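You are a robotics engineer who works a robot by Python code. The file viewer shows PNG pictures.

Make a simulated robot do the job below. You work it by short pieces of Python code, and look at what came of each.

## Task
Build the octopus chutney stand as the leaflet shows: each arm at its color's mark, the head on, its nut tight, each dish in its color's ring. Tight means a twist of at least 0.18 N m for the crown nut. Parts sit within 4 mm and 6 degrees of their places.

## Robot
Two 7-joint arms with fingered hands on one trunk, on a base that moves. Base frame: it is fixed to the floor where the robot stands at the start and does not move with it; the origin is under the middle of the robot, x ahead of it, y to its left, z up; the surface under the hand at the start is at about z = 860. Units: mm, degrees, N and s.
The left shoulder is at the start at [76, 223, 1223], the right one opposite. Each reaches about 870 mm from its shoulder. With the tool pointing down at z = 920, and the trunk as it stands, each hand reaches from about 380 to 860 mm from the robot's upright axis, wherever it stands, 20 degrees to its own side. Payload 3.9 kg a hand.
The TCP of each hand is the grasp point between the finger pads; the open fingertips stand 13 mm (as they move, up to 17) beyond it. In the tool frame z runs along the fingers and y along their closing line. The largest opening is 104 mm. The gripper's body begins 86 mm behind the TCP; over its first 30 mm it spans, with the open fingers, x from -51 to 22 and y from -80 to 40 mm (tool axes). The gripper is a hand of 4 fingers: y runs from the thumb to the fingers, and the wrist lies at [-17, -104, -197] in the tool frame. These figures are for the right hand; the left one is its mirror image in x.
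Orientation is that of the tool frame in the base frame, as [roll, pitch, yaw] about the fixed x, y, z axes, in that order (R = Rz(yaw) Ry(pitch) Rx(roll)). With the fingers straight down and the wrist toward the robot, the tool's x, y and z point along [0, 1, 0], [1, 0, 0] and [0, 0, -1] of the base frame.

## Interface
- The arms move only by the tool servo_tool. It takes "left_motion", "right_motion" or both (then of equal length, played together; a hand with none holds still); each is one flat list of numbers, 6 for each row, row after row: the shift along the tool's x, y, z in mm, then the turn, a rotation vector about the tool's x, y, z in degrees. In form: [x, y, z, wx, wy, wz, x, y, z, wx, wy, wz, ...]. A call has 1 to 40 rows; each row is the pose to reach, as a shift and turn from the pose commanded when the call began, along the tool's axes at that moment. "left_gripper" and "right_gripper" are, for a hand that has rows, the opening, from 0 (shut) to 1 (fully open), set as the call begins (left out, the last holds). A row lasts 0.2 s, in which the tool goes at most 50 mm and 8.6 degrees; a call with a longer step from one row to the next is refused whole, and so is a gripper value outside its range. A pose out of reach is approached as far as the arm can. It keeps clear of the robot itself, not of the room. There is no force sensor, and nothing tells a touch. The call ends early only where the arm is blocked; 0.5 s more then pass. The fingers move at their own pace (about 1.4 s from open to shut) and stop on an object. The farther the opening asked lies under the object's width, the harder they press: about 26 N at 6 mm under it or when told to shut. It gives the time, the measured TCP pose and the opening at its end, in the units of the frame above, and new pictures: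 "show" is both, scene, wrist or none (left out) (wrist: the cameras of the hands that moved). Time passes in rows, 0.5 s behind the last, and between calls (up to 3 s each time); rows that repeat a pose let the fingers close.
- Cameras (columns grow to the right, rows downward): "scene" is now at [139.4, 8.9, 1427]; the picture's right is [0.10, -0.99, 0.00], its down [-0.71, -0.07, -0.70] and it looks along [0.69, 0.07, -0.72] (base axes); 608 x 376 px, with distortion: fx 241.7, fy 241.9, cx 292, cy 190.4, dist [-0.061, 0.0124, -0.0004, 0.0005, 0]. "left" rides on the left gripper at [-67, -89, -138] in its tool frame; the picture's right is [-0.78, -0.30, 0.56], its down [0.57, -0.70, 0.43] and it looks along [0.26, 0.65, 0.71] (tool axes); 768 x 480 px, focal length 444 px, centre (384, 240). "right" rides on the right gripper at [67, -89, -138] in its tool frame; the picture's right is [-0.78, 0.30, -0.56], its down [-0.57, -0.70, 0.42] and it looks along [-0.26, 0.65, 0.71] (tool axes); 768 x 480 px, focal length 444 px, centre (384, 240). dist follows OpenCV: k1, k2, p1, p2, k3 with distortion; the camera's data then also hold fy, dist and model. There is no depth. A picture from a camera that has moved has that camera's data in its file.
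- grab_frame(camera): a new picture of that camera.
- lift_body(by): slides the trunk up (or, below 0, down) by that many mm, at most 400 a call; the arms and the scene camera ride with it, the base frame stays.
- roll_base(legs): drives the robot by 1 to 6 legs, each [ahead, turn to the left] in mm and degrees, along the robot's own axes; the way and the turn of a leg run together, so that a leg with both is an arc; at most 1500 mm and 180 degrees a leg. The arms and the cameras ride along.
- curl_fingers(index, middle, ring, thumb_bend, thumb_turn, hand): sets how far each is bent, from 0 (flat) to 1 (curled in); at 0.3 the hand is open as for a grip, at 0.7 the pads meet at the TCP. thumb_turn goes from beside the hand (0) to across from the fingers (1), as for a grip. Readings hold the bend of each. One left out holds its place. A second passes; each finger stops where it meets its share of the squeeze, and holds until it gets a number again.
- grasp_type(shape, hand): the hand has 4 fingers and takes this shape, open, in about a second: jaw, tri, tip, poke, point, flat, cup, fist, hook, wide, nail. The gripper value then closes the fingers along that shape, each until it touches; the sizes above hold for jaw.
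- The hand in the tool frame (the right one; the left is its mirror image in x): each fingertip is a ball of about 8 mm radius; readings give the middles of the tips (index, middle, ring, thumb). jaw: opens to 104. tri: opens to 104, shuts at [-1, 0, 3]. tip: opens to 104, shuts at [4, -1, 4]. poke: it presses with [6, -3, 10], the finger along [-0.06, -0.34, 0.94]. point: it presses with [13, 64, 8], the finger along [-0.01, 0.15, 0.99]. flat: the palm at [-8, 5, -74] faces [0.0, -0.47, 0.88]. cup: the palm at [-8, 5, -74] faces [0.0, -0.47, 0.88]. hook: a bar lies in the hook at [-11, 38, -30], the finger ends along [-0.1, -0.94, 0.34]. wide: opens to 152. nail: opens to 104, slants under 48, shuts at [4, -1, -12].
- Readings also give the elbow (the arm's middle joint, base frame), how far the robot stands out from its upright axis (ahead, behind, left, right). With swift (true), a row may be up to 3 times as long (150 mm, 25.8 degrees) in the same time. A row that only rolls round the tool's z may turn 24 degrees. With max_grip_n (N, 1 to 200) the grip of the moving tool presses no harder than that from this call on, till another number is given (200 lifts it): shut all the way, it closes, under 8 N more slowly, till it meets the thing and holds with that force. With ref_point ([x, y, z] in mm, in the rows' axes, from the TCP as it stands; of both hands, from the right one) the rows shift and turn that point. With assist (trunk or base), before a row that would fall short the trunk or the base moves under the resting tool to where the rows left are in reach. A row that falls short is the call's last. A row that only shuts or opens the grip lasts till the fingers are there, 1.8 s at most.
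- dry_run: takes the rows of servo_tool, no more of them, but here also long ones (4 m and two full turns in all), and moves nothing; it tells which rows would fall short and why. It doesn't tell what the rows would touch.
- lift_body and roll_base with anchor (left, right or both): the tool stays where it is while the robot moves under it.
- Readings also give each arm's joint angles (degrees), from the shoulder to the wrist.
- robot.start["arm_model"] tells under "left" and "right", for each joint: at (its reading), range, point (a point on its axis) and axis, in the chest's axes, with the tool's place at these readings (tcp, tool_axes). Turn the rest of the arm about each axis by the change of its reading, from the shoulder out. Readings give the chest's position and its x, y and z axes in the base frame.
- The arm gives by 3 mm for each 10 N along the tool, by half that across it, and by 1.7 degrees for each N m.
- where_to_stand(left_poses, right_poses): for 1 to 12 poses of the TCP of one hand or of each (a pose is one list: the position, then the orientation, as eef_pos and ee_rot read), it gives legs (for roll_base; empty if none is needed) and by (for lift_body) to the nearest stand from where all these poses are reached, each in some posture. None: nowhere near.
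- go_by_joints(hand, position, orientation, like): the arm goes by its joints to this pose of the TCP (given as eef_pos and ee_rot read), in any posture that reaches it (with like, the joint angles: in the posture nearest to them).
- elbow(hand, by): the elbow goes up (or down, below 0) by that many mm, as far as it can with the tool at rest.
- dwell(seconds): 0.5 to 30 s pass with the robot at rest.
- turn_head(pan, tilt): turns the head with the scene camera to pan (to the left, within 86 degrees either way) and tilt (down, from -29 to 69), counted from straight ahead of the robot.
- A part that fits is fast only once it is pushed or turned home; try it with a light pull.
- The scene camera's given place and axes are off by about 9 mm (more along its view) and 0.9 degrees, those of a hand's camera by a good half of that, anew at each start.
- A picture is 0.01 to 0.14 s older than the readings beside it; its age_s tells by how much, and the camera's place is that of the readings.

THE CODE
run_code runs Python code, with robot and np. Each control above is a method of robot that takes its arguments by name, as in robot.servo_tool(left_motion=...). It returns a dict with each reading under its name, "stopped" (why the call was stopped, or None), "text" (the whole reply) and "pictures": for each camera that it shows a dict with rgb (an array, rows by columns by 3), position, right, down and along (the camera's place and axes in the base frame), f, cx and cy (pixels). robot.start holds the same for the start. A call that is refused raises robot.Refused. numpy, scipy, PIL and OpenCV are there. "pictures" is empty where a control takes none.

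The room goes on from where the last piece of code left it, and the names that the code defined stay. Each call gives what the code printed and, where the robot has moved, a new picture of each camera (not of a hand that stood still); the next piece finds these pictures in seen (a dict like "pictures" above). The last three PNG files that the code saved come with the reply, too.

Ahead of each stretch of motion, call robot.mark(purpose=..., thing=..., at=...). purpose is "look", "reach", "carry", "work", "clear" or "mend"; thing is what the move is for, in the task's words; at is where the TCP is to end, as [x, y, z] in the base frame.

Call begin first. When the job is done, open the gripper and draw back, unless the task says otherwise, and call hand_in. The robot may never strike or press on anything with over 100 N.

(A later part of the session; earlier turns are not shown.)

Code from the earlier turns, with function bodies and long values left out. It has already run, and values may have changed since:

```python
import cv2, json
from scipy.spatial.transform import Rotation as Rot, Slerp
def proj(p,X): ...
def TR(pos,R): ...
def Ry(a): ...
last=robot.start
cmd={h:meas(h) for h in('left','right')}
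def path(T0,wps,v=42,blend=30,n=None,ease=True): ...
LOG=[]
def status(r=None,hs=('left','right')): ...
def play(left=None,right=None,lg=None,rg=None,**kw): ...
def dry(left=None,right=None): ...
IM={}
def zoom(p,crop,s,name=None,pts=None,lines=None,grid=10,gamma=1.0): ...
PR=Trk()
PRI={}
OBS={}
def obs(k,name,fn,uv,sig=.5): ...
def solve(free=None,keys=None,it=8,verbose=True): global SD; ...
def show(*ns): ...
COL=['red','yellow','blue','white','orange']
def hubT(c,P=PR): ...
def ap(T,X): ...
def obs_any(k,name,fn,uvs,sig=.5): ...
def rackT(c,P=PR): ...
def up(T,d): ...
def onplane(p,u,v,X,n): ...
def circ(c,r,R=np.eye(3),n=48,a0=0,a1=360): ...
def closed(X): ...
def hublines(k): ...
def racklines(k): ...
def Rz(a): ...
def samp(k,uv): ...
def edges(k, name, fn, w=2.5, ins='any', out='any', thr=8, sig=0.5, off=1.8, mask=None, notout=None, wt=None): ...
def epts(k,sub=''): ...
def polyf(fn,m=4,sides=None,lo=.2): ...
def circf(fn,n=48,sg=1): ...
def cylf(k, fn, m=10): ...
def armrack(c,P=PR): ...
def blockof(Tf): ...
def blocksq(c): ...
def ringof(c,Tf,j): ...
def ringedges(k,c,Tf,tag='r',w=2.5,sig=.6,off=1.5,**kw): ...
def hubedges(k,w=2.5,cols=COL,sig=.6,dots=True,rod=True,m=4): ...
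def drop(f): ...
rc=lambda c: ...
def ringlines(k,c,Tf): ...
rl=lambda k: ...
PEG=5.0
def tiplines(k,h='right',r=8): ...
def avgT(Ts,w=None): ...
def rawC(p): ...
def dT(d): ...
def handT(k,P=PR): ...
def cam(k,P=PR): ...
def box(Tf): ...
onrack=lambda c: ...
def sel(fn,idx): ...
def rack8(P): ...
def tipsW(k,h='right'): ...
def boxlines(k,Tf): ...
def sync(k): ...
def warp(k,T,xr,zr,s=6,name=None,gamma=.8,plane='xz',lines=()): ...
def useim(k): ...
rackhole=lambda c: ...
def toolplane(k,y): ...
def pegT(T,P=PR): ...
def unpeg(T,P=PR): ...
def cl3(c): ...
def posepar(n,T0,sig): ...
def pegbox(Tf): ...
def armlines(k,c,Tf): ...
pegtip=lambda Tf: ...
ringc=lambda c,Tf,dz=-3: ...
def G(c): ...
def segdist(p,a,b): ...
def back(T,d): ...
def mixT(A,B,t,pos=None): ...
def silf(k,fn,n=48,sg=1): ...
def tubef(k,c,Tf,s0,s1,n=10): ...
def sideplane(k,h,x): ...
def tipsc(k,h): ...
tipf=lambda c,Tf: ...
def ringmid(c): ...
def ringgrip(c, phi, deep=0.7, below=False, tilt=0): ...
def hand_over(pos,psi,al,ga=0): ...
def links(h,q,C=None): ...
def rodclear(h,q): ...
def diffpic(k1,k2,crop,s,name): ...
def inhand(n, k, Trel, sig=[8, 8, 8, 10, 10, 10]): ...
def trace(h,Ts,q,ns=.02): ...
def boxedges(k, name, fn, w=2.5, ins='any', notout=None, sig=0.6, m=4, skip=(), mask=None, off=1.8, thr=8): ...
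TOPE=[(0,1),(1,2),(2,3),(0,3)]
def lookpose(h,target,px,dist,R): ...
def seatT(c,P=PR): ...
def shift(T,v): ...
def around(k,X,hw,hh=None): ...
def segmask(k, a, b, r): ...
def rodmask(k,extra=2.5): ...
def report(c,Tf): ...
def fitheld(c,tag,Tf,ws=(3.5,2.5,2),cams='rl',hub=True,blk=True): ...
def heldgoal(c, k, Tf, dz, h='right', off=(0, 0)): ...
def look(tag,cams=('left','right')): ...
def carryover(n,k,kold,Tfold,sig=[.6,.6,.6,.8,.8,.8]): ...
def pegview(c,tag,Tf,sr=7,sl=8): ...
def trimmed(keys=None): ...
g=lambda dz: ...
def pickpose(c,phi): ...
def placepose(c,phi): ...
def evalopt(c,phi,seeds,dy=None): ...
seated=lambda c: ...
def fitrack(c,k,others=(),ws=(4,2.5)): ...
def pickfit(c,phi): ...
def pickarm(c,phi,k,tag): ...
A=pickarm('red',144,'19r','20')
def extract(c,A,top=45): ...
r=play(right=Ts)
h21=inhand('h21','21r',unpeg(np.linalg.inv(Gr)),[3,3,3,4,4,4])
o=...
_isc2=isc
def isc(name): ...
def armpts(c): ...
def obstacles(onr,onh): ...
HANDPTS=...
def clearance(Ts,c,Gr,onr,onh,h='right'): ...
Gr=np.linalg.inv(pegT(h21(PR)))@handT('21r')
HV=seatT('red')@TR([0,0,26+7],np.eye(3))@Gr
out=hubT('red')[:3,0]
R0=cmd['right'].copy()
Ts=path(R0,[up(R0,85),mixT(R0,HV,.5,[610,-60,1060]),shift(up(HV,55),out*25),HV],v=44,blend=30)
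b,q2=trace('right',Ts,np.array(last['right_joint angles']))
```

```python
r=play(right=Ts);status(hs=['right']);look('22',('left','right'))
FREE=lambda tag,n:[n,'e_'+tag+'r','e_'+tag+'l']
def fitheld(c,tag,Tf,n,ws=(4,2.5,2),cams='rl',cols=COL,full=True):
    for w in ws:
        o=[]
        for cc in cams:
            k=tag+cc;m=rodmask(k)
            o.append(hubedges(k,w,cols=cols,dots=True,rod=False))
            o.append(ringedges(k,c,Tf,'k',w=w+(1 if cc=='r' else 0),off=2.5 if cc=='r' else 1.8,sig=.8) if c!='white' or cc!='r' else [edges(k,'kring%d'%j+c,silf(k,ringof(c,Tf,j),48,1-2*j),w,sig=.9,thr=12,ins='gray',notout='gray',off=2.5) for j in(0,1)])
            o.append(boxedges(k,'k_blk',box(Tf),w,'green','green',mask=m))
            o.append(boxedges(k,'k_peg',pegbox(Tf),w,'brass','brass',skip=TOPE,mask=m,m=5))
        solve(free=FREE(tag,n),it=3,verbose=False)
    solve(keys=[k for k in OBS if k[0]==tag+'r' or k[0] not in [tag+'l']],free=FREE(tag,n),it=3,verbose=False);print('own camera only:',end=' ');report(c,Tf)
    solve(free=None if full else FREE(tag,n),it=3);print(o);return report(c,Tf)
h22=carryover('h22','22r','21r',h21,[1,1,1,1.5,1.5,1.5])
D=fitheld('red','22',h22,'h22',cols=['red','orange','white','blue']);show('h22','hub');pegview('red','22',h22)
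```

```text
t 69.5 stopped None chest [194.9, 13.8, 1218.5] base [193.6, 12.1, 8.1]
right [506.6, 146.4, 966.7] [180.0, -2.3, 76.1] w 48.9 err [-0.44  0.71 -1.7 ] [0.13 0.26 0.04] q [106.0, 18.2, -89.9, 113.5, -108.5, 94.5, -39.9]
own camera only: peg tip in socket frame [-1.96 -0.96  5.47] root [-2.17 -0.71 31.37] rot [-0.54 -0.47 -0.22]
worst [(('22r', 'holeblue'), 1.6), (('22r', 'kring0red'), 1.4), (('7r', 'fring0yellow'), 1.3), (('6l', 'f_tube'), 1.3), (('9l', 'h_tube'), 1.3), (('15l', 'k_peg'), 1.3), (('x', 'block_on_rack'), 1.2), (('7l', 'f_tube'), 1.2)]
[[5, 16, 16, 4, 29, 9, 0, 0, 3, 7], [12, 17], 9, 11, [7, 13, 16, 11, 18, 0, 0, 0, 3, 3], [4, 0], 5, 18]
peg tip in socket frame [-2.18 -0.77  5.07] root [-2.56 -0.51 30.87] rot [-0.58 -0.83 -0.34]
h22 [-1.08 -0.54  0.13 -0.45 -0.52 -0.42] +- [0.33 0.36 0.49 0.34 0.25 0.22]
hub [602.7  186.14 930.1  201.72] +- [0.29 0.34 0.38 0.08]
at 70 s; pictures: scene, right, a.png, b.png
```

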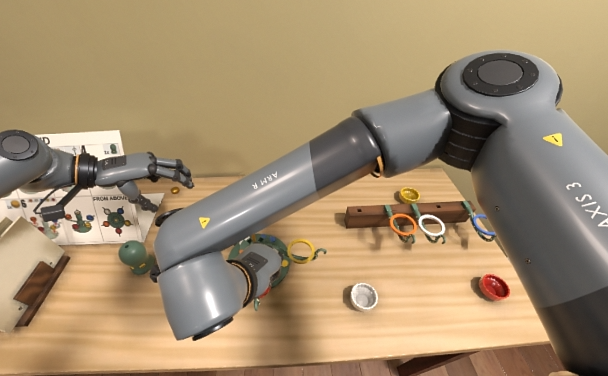

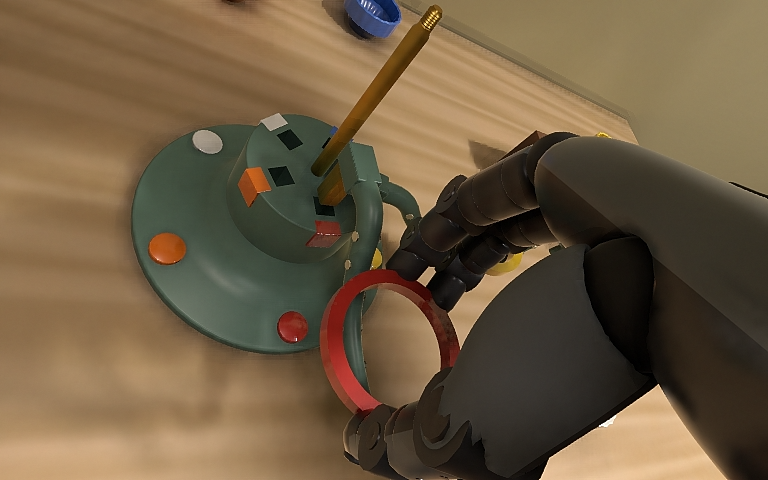

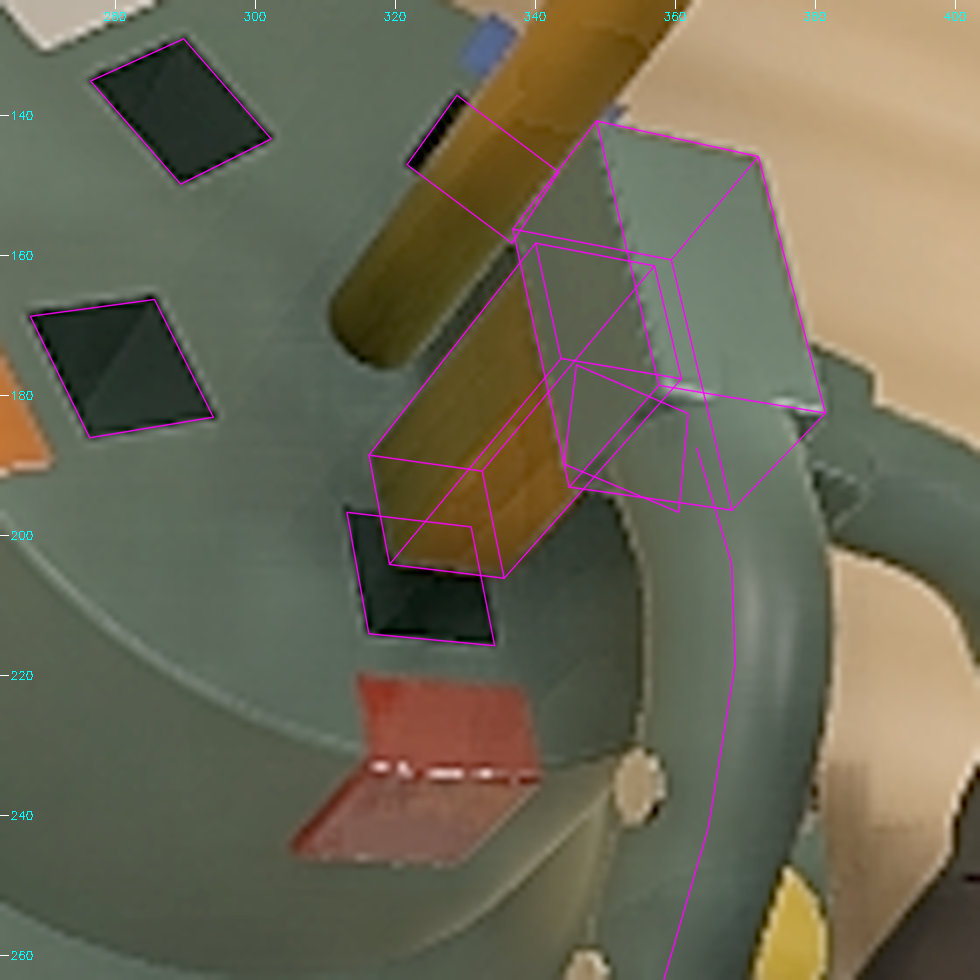

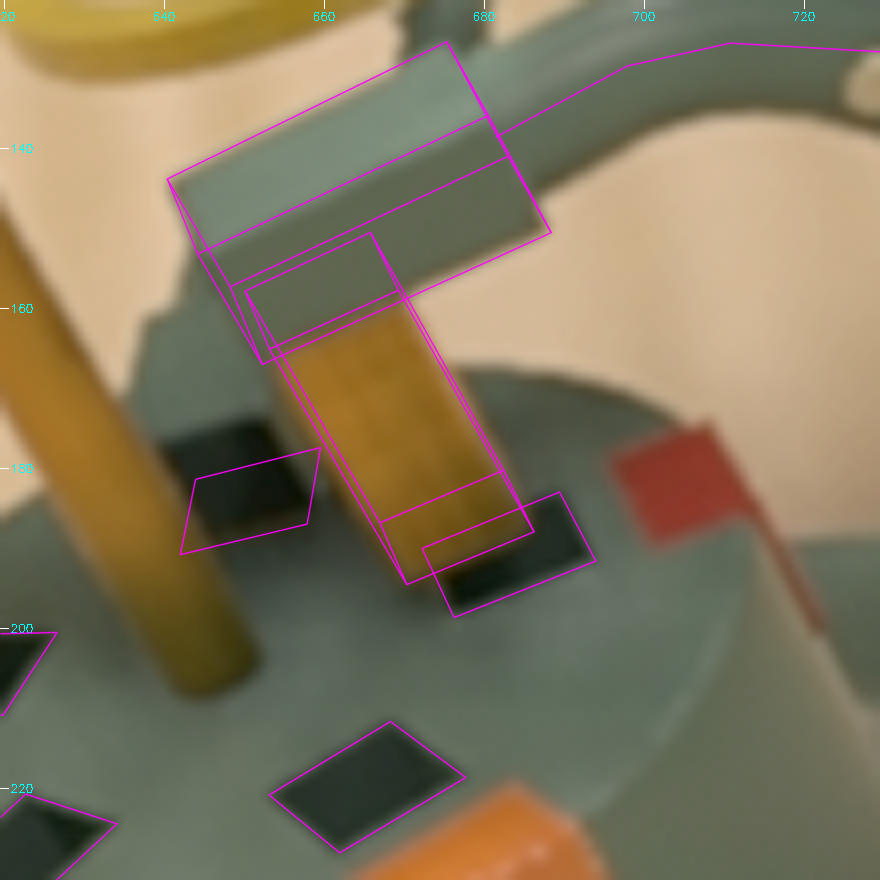

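```python
drop(lambda k:k==('22r','holeblue'))
sync('22r');T=heldgoal('red','22r',h22,26+2.0)
r=play(right=path(cmd['right'],[T],n=2,ease=False));look('23')
h23=carryover('h23','23r','22r',h22);D=fitheld('red','23',h23,'h23',ws=(3,2),cols=['orange','white'],full=False);pegview('red','23',h23)
```

```text
sync right [ 1.22  0.9  -1.11] [0.01 0.33 0.07]
own camera only: peg tip in socket frame [ 1.69 -0.07  1.78] root [ 1.68  0.06 27.6 ] rot [-0.27 -0.01 -0.03]
worst [(('23l', 'k_peg'), 1.9), (('23r', 'kring0red'), 1.3), (('23r', 'k_blk'), 1.0), (('23l', 'k_blk'), 0.9), (('23r', 'holeorange'), 0.7), (('23l', 'hubrim'), 0.7), (('23r', 'hubrim'), 0.6), (('23r', 'dotred'), 0.6)]
[[16, 16, 32, 9, 0, 0, 2, 8], [12, 17], 8, 12, [16, 16, 21, 0, 0, 0, 0, 0], [0, 0], 4, 9]
peg tip in socket frame [ 1.75 -0.14  1.87] root [ 1.75  0.01 27.69] rot [-0.34 -0.   -0.04]
at 70 s; pictures: scene, right, a.png, b.png
```

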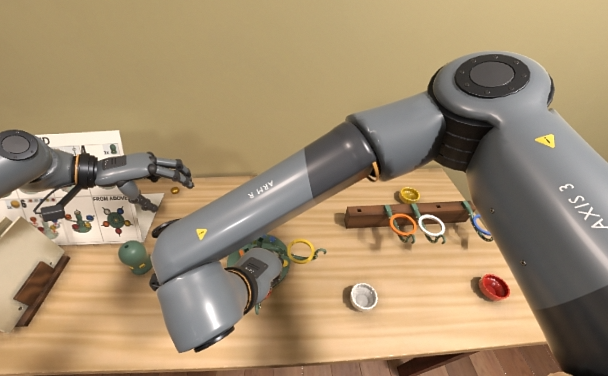

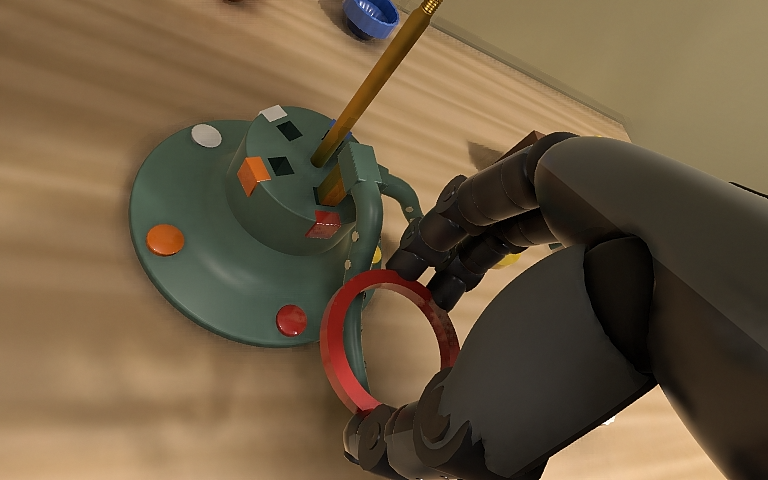

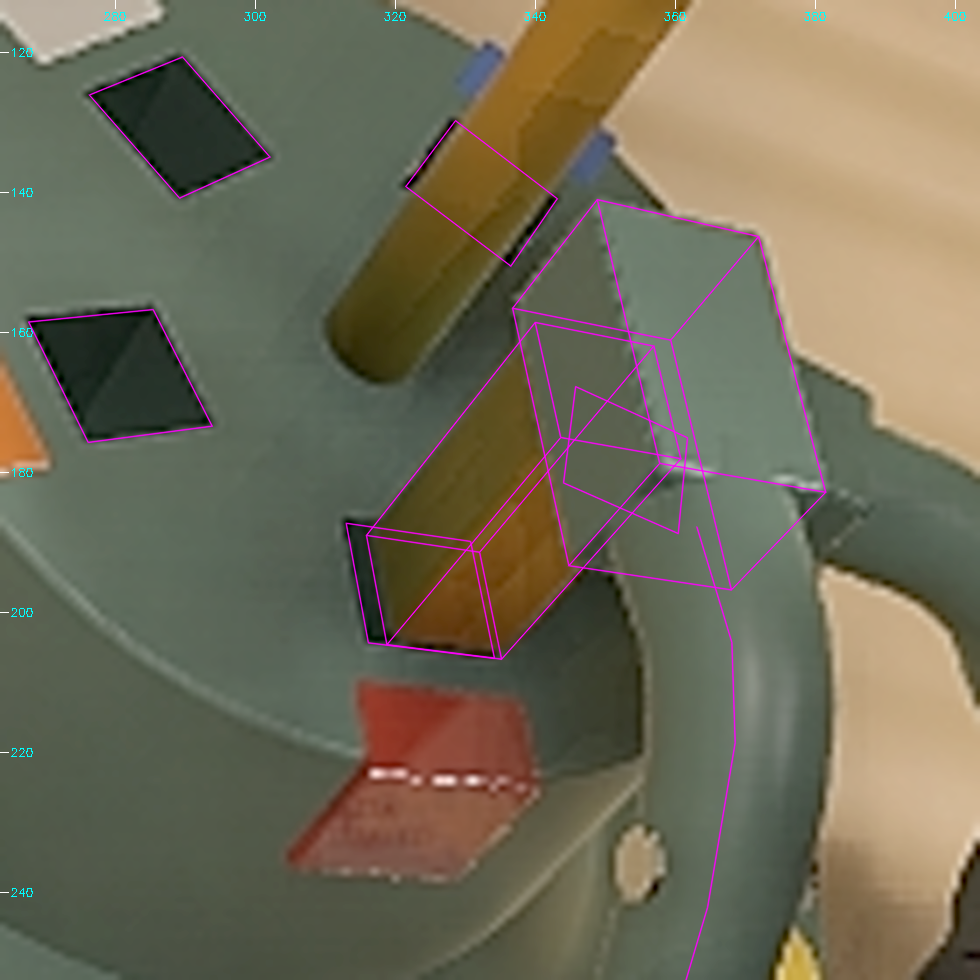

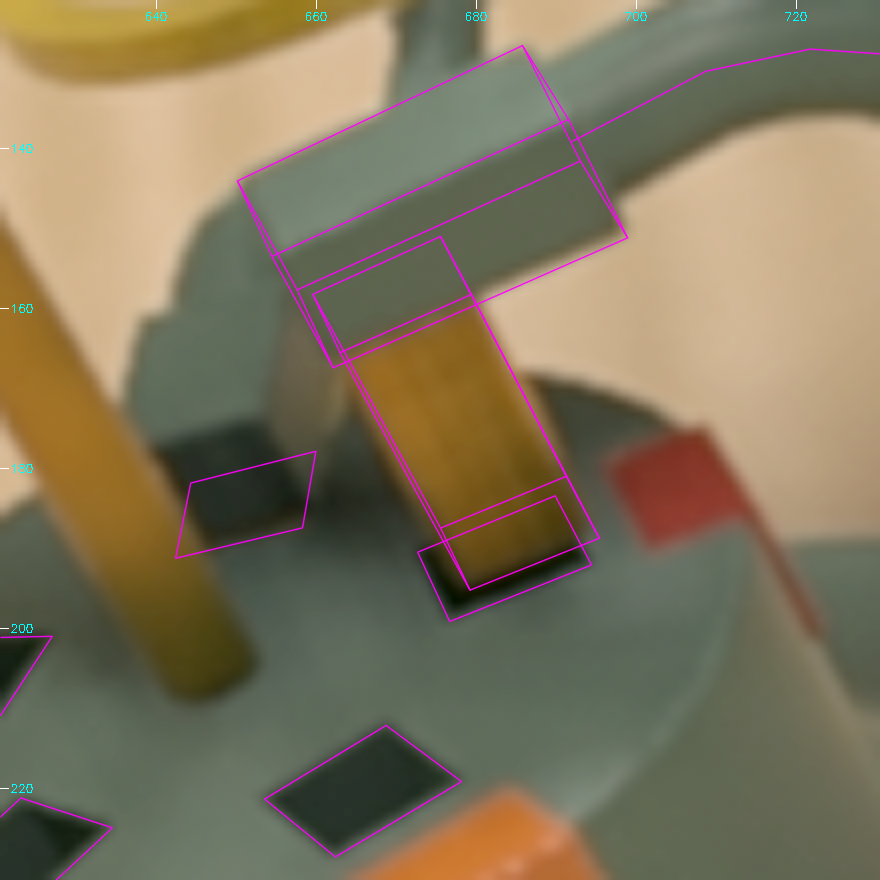

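```python
look('23b')
h23b=carryover('h23b','23br','23r',h23);D=fitheld('red','23b',h23b,'h23b',ws=(3,2),cols=['orange','white'],full=False)
print(IM['23r']['position'],IM['23br']['position'],IM['23r']['age_s'])
for l in LOG[-3:]:print(l['time_s'],l['right_joint angles'],l['right_elbow'],l['chest position'],l['right_eef_pos'])
```

```text
own camera only: peg tip in socket frame [ 1.91 -0.31  1.99] root [ 1.85 -0.1  27.81] rot [-0.46 -0.12 -0.12]
worst [(('23bl', 'k_peg'), 1.7), (('23br', 'kring0red'), 1.1), (('23br', 'k_blk'), 1.0), (('23bl', 'k_blk'), 0.9), (('23bl', 'hubrim'), 0.8), (('23br', 'holeorange'), 0.7), (('23bl', 'dotblue'), 0.7), (('23br', 'holewhite'), 0.6)]
[[16, 16, 32, 10, 0, 0, 4, 7], [12, 17], 8, 12, [16, 16, 20, 0, 0, 3, 2, 0], [0, 0], 5, 9]
peg tip in socket frame [ 1.92 -0.32  2.07] root [ 1.89 -0.12 27.88] rot [-0.45 -0.05 -0.1 ]
[ 429.4  225.1 1099.5] [ 429.4  225.1 1099.5] 0.052
65.7 [66.4, 101.7, -77.2, 112.8, -116.4, 54.3, -110.7] [404.3, -461.1, 1296.3] [194.4, 13.0, 1216.6] [765.2, -286.9, 974.2]
69.5 [106.0, 18.2, -89.9, 113.5, -108.5, 94.5, -39.9] [583.6, -101.8, 1314.0] [194.9, 13.8, 1218.5] [506.6, 146.4, 966.7]
70.4 [106.2, 17.0, -90.7, 114.2, -109.4, 95.1, -38.2] [581.1, -95.8, 1312.0] [195.2, 13.5, 1218.5] [503.8, 144.1, 962.4]
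at 70 s; pictures: none, as the robot has not moved
```

```python
drop(lambda k:k[0] in('23r','23l'))
sync('23br');T=heldgoal('red','23br',h23b,26+1.2)
r=play(right=[T]);look('24')
h24=carryover('h24','24r','23br',h23b);D=fitheld('red','24',h24,'h24',ws=(3,2),cols=['orange','white'],full=False)
print(r['right_joint angles'],r['right_elbow'])
```

```text
sync right [-1.32 -0.81 -0.71] [ 0.04 -0.28  0.12]
own camera only: peg tip in socket frame [-0.17  0.51  1.55] root [-0.17  0.35 27.37] rot [ 0.37  0.01 -0.03]
worst [(('24l', 'k_peg'), 1.7), (('24r', 'kring0red'), 1.4), (('24l', 'dotblue'), 1.1), (('24l', 'hubrim'), 0.9), (('24r', 'holeorange'), 0.8), (('24l', 'k_blk'), 0.8), (('24r', 'holewhite'), 0.7), (('24r', 'hubrim'), 0.7)]
[[16, 16, 31, 8, 0, 0, 4, 6], [11, 17], 8, 11, [15, 16, 22, 0, 0, 2, 4, 2], [0, 0], 5, 9]
peg tip in socket frame [0.01 0.4  1.7 ] root [-0.03  0.25 27.52] rot [ 0.33 -0.09 -0.08]
[106.3, 16.7, -90.8, 113.5, -109.3, 95.3, -38.8] [584.3, -96.1, 1311.1]
at 71 s; pictures: scene
```

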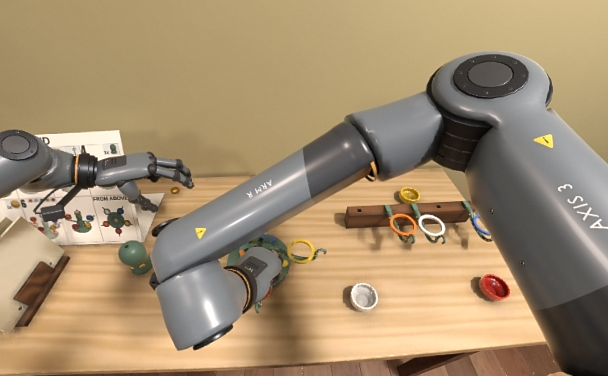

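```python
def feeder(c,Tf,gain=1.0,h='right'):
    # pure shifts from the present command: tip to the socket's centre, root to height dz
    D=np.linalg.inv(seatT(c))@pegT(Tf(PR));p0=np.array([PR['peg'][0]-PEG,0,0])
    tip=ap(D,p0+[0,0,-PR['peg'][2]])[0]-p0;T0=cmd[h].copy();Rs=seatT(c)[:3,:3]
    def g(dz):
        f=np.clip((26-dz)/26,0,1)*.5;xy=tip[:2]*(1-f)+D[:2,3]*f
        return shift(T0,Rs@np.r_[-gain*xy,dz-D[2,3]])
    return g
g=feeder('red',h24,.8)
r=play(right=[g(26.6),g(24.5),g(21.5),g(18)]);look('25',('right',))
diffpic('24r','25r',(280,120,480,420),3,'c.png')
```

```text
at 72 s; pictures: scene, right, c.png
```

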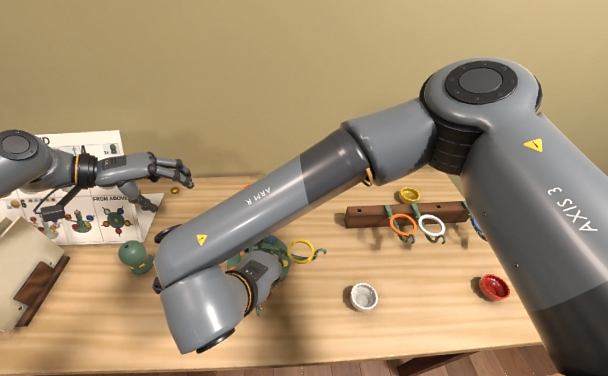

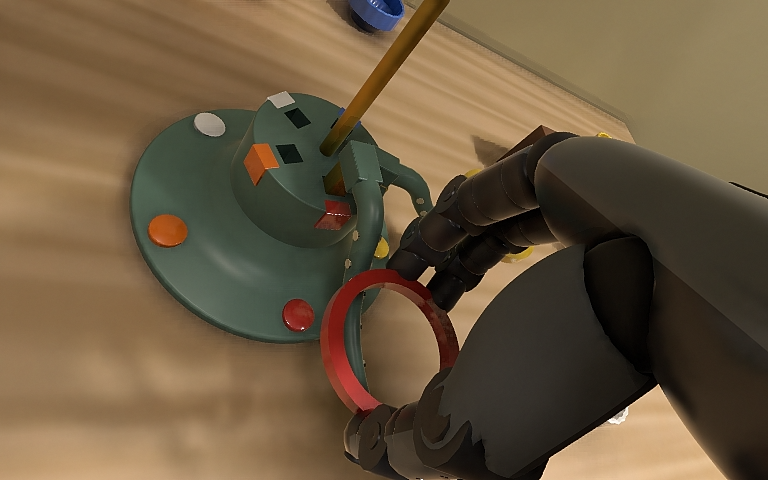

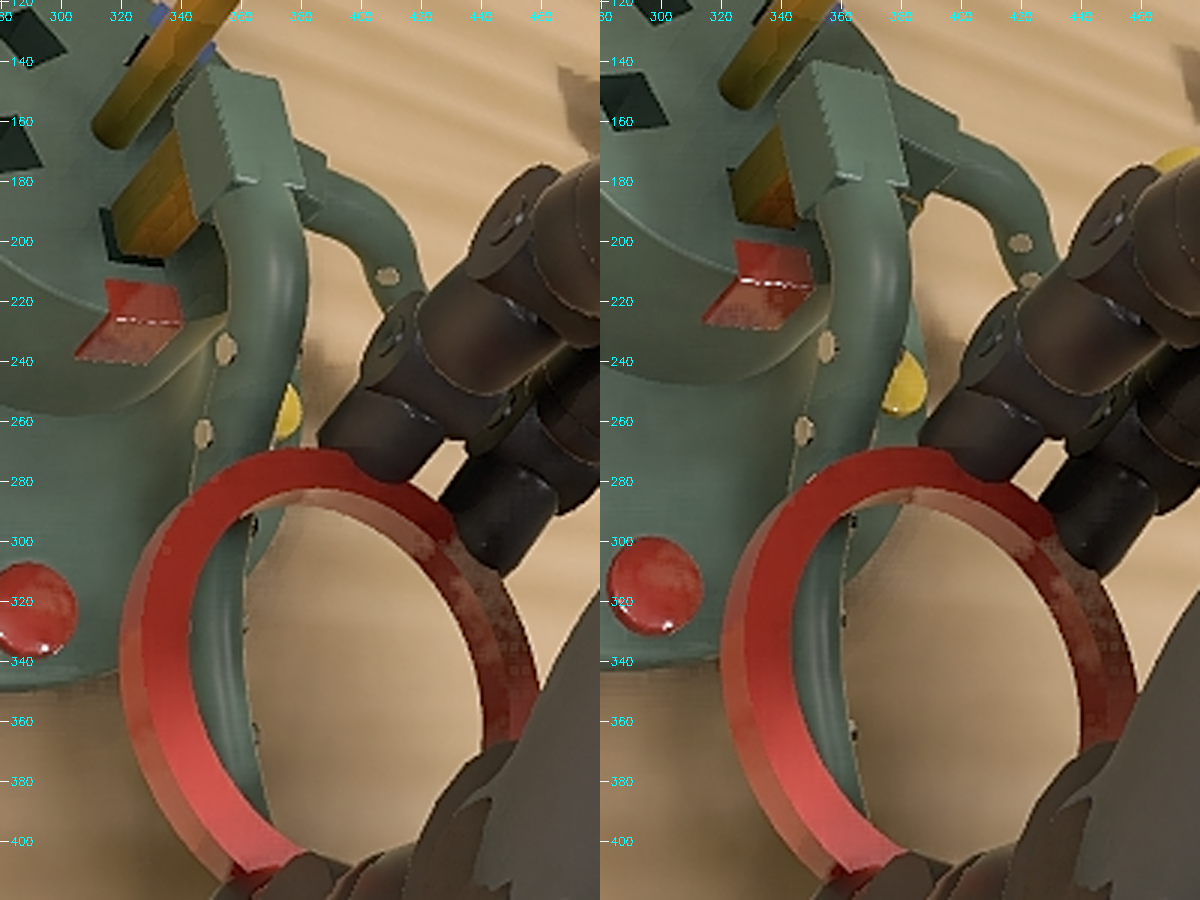

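```python
robot.mark(purpose='work',thing='red arm',at=list(g(0)[:3,3]))
r=play(right=[g(13.5),g(8.5),g(3.5),g(.8),g(-.4)]);look('26')
hubedges('26l',3,cols=['orange','white','blue'],rod=False);solve(free=['e_26l'],it=3,verbose=False)
zoom(IM['26l'],around('26l',hubT('red')[:3,3]+[0,0,8],60,50),8,'b.png',lines=boxlines('26l',seated('red')),grid=20,gamma=.7)
diffpic('24r','26r',(280,110,480,420),3,'c.png')
```

```text
at 73 s; pictures: scene, right, b.png, c.png
```

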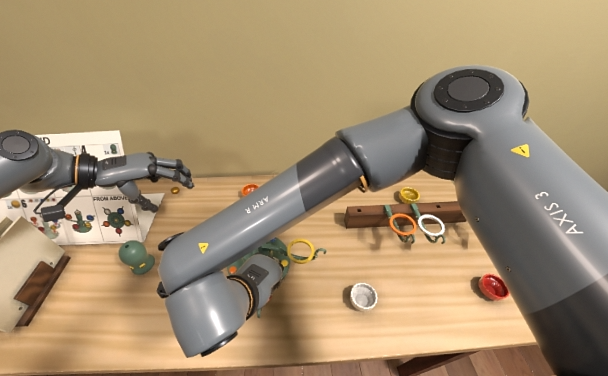

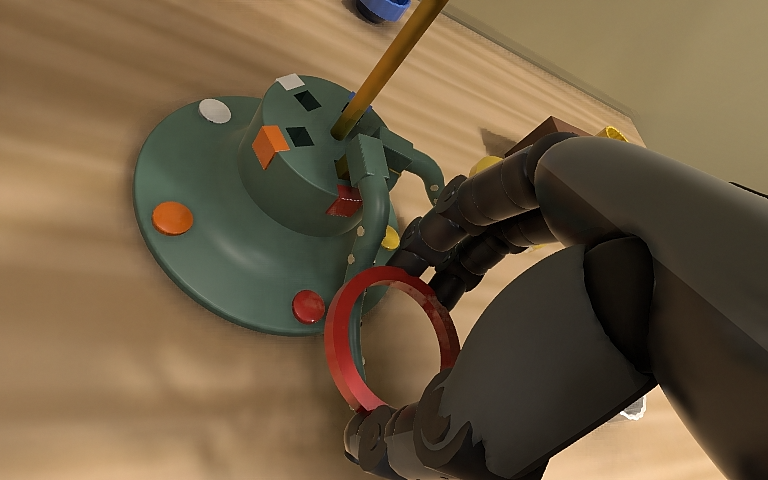

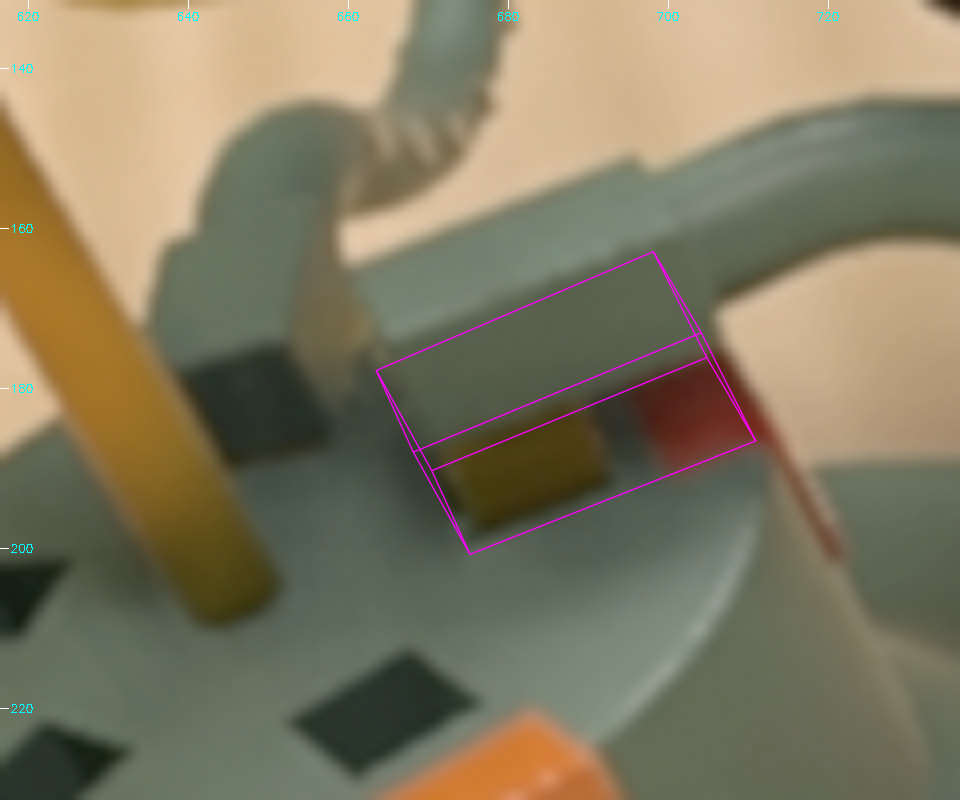

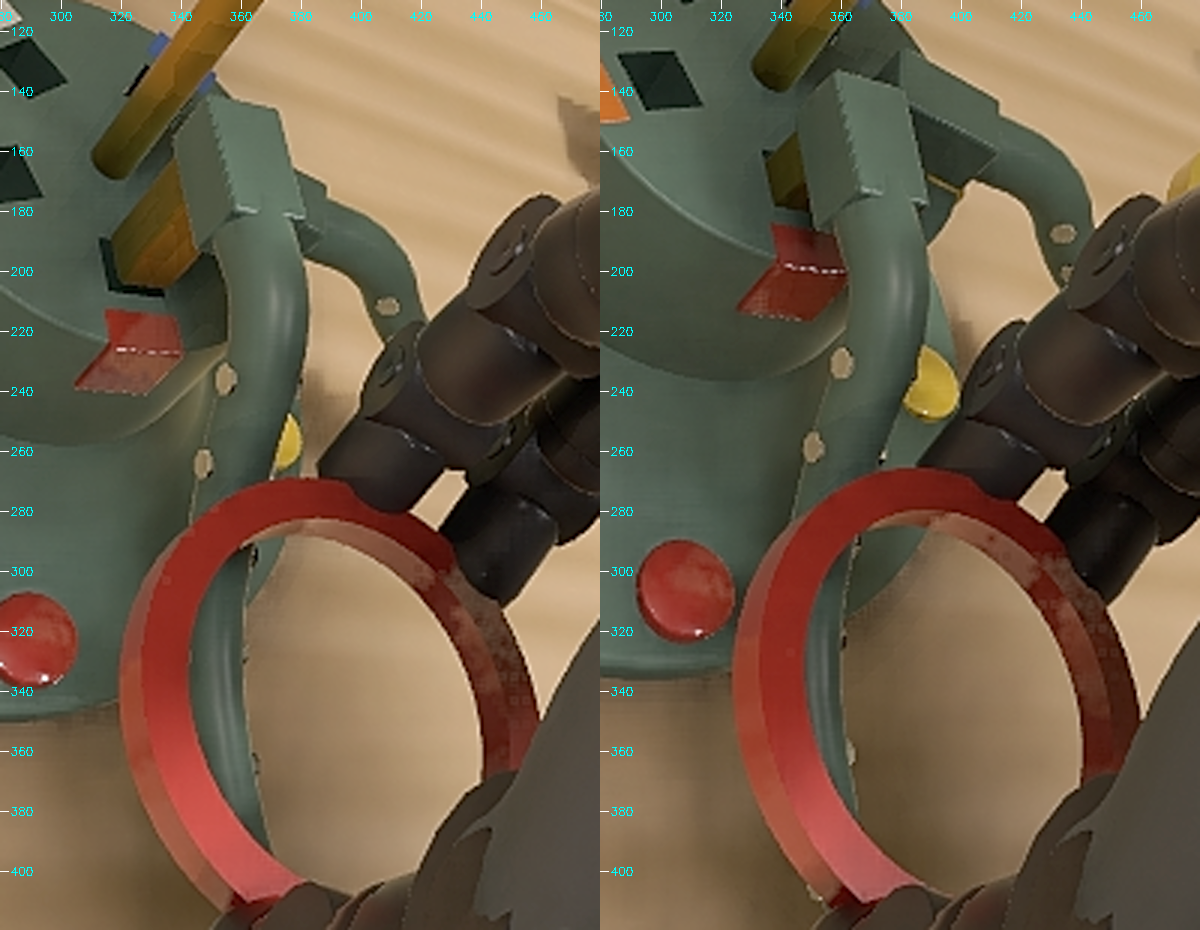

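```python
h26=inhand('h26','26r',np.linalg.inv(handT('24r'))@h24(PR)@TR([85,0,0],Ry(3))@TR([-85,0,0],np.eye(3)),[2,2,3,4,4,4])
PRI['h26'][0][:]=0
obs('26r','k_c',sel(box(h26),[0,1,2,3]),[(357.5,133),(381,139),(389,178),(366.5,173.5)],1)
q=proj(cam('26r'),box(h26)(PR)[:4]);obs_any('26r','k_c',sel(box(h26),[0,1,2,3]),[(357.5,133),(381,139),(389,178),(366.5,173.5)],1)
obs('26l','k_c',sel(box(h26),[2]),(696,151),1);q=proj(cam('26l'),box(h26)(PR));print(q)
j=int(np.argmin(np.linalg.norm(q[:4]-[696,151],axis=1)));obs('26l','k_c',sel(box(h26),[j]),(696,151),1)
hubedges('26r',4,cols=['orange','white'],rod=False)
solve(free=FREE('26','h26'),it=4,verbose=False)
D=fitheld('red','26',h26,'h26',ws=(4,3,2),cols=['orange','white'],full=False);show('h26','e_26r','e_26l')
print('tips',ap(np.linalg.inv(pegT(h26(PR))),tipsW('26r'))-ringmid('red'))
print('hand vs cmd',handT('26r')[:3,3]-cmd['right'][:3,3],np.degrees(Rot.from_matrix(seatT('red')[:3,:3].T@handT('26r')[:3,:3]@cmd['right'][:3,:3].T@seatT('red')[:3,:3]).as_rotvec()))
pegview('red','26',h26)
diffpic('24l','26l',(560,70,768,380),3,'c.png')
```

```text
[[665.82 176.84]
 [661.24 166.72]
 [697.05 152.66]
 [703.02 162.72]
 [671.86 190.39]
 [667.17 180.01]
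 [702.6  166.7 ]
 [708.66 177.05]]
own camera only: peg tip in socket frame [ -0.23  -0.21 -16.05] root [1.17 0.77 9.74] rot [-2.17  3.1  -0.26]
worst [(('26l', 'k_peg'), 1.6), (('26r', 'holeorange'), 0.9), (('26r', 'kring0red'), 0.9), (('26l', 'k_blk'), 0.9), (('26r', 'holewhite'), 0.8), (('26l', 'hubrim'), 0.8), (('26l', 'dotblue'), 0.7), (('26r', 'hubrim'), 0.6)]
[[16, 16, 32, 8, 0, 0, 0, 7], [12, 16], 3, 0, [16, 16, 25, 0, 0, 2, 3, 0], [0, 0], 14, 3]
peg tip in socket frame [ -0.23  -0.35 -15.97] root [1.22 0.66 9.81] rot [-2.24  3.21 -0.18]
h26 [ 0.02  1.04  1.41 -2.56 -0.14 -0.04] +- [0.19 0.4  0.65 0.51 0.38 0.27]
e_26r [-0.29  0.28  0.05 -0.03 -0.03 -0.02] +- [0.15 0.26 0.28 0.09 0.09 0.09]
e_26l [ 0.2   0.3   0.35  0.05  0.03 -0.07] +- [0.32 0.37 0.52 0.09 0.09 0.09]
tips [[-33.44  13.2   -2.72]
 [-19.76  28.38  -1.85]
 [ 19.34  23.26  66.81]
 [ 29.39 -18.24  -1.9 ]]
hand vs cmd [-1.49 -0.61  4.57] [ 0.08  0.28 -0.23]
at 73 s; pictures: a.png, b.png, c.png
```

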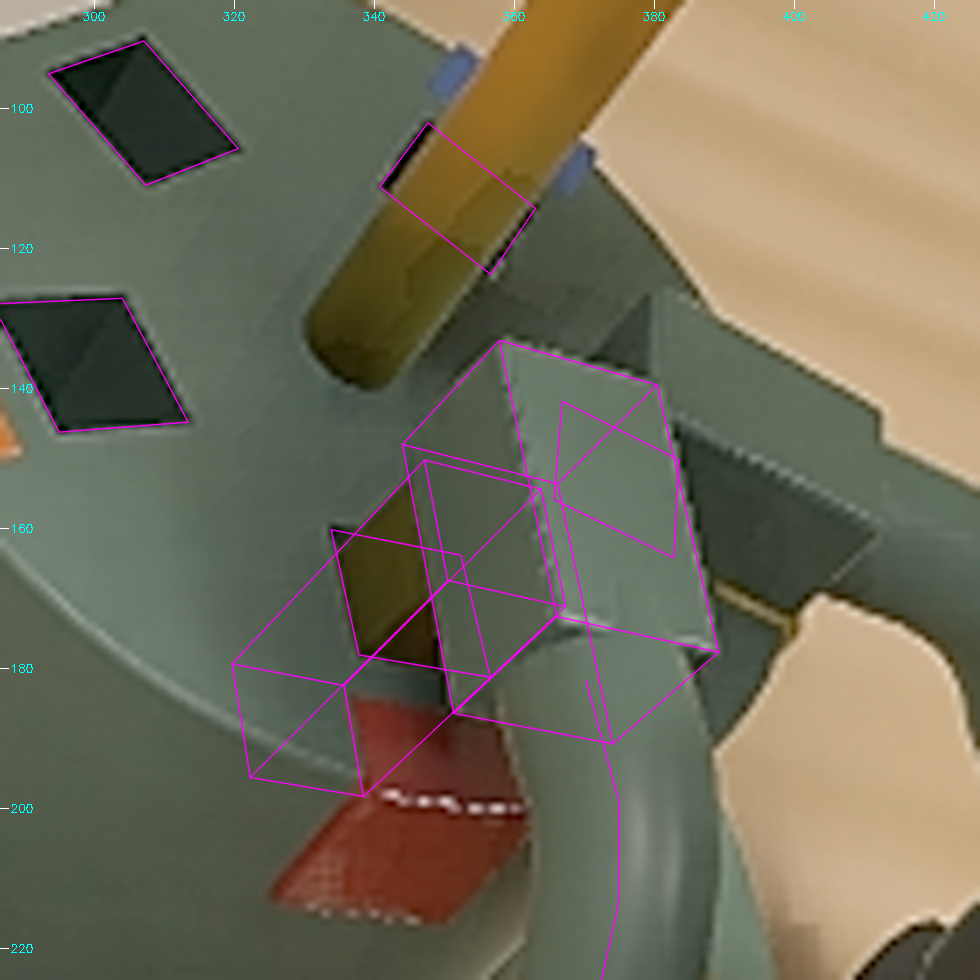

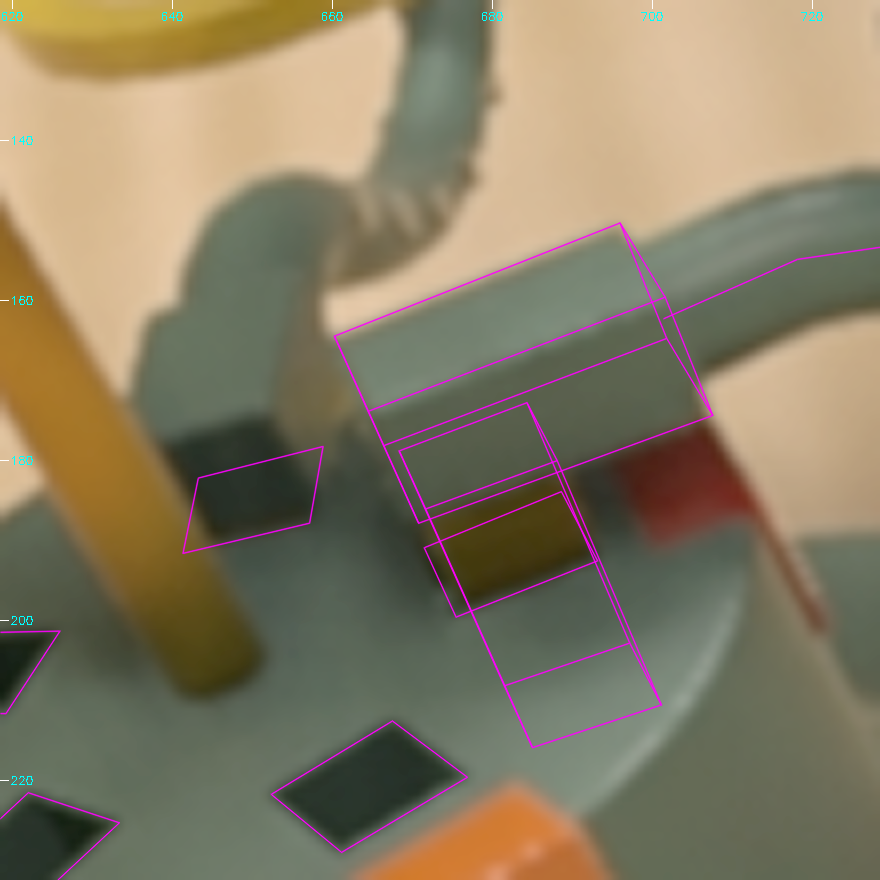

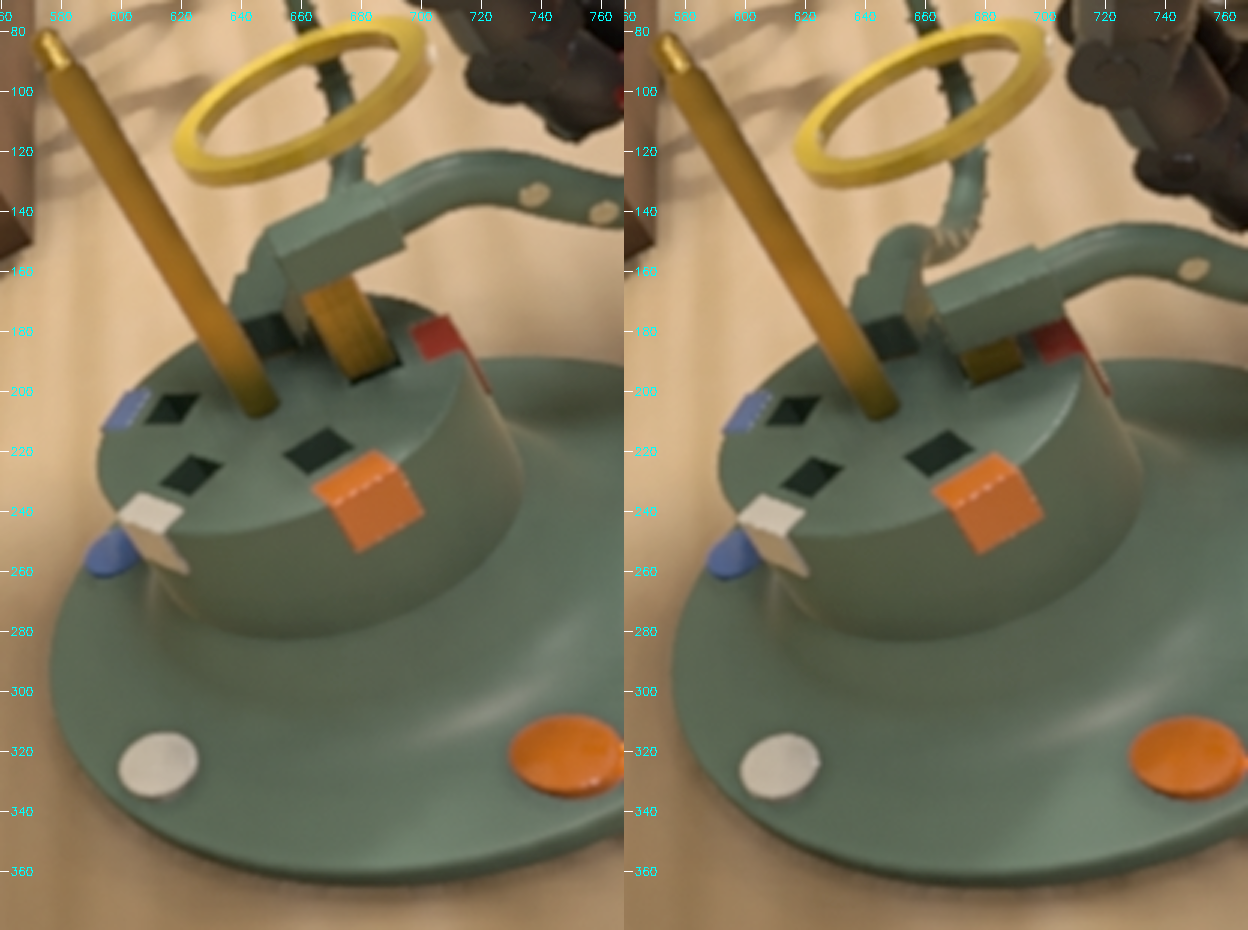

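```python
robot.mark(purpose='mend',thing='red arm',at=list(heldgoal('red','26r',h26,0)[:3,3]))
Tact=handT('26r');Tgo=heldgoal('red','26r',h26,10.3)
print(Tgo[:3,3]-cmd['right'][:3,3])
Tgo=shift(Tgo,-hubT('red')[:3,0]*0.8)
r=play(right=[mixT(cmd['right'],Tgo,.5),Tgo]);look('27');print(r['right_fingertips'])
h27=carryover('h27','27r','26r',h26,[1.5,1.5,1.5,3,3,3]);D=fitheld('red','27',h27,'h27',ws=(5,3,2),cols=['orange','white'],full=False);show('h27')
print('hand vs cmd',seatT('red')[:3,:3].T@(handT('27r')[:3,3]-cmd['right'][:3,3]))
print('tips',ap(np.linalg.inv(pegT(h27(PR))),tipsW('27r'))-ringmid('red'))
pegview('red','27',h27)
```

```text
[-0.46  0.26  9.82]
[[9.9, 32.5, 3.8], [-10.4, 30.0, 3.5], [-30.6, -4.4, -64.9], [-0.4, -37.0, 2.7]]
own camera only: peg tip in socket frame [  0.82   0.02 -18.89] root [ 0.27 -0.49  6.91] rot [ 1.12 -1.22 -0.11]
worst [(('27l', 'dotblue'), 1.0), (('27r', 'holeorange'), 0.7), (('27r', 'holewhite'), 0.7), (('27l', 'hubrim'), 0.7), (('27r', 'hubrim'), 0.6), (('27l', 'holewhite'), 0.4), (('27l', 'k_blk'), 0.4), (('27r', 'kring0red'), 0.3)]
[[16, 16, 33, 7, 0, 0, 3, 5], [8, 16], 3, 0, [15, 16, 24, 0, 0, 2, 5, 0], [0, 0], 11, 0]
peg tip in socket frame [  0.78  -0.   -19.05] root [ 0.23 -0.47  6.75] rot [ 1.03 -1.21 -0.09]
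h27 [-0.2  -0.55 -0.87  0.76 -1.26  0.2 ] +- [0.21 0.48 0.76 1.07 0.5  0.37]
hand vs cmd [ 0.98 -0.24 -0.98]
tips [[-33.43  13.71  -1.39]
 [-19.68  28.85  -1.03]
 [ 20.9   24.49  66.82]
 [ 29.3  -17.95  -1.54]]
at 74 s; pictures: scene, right, a.png, b.png
```

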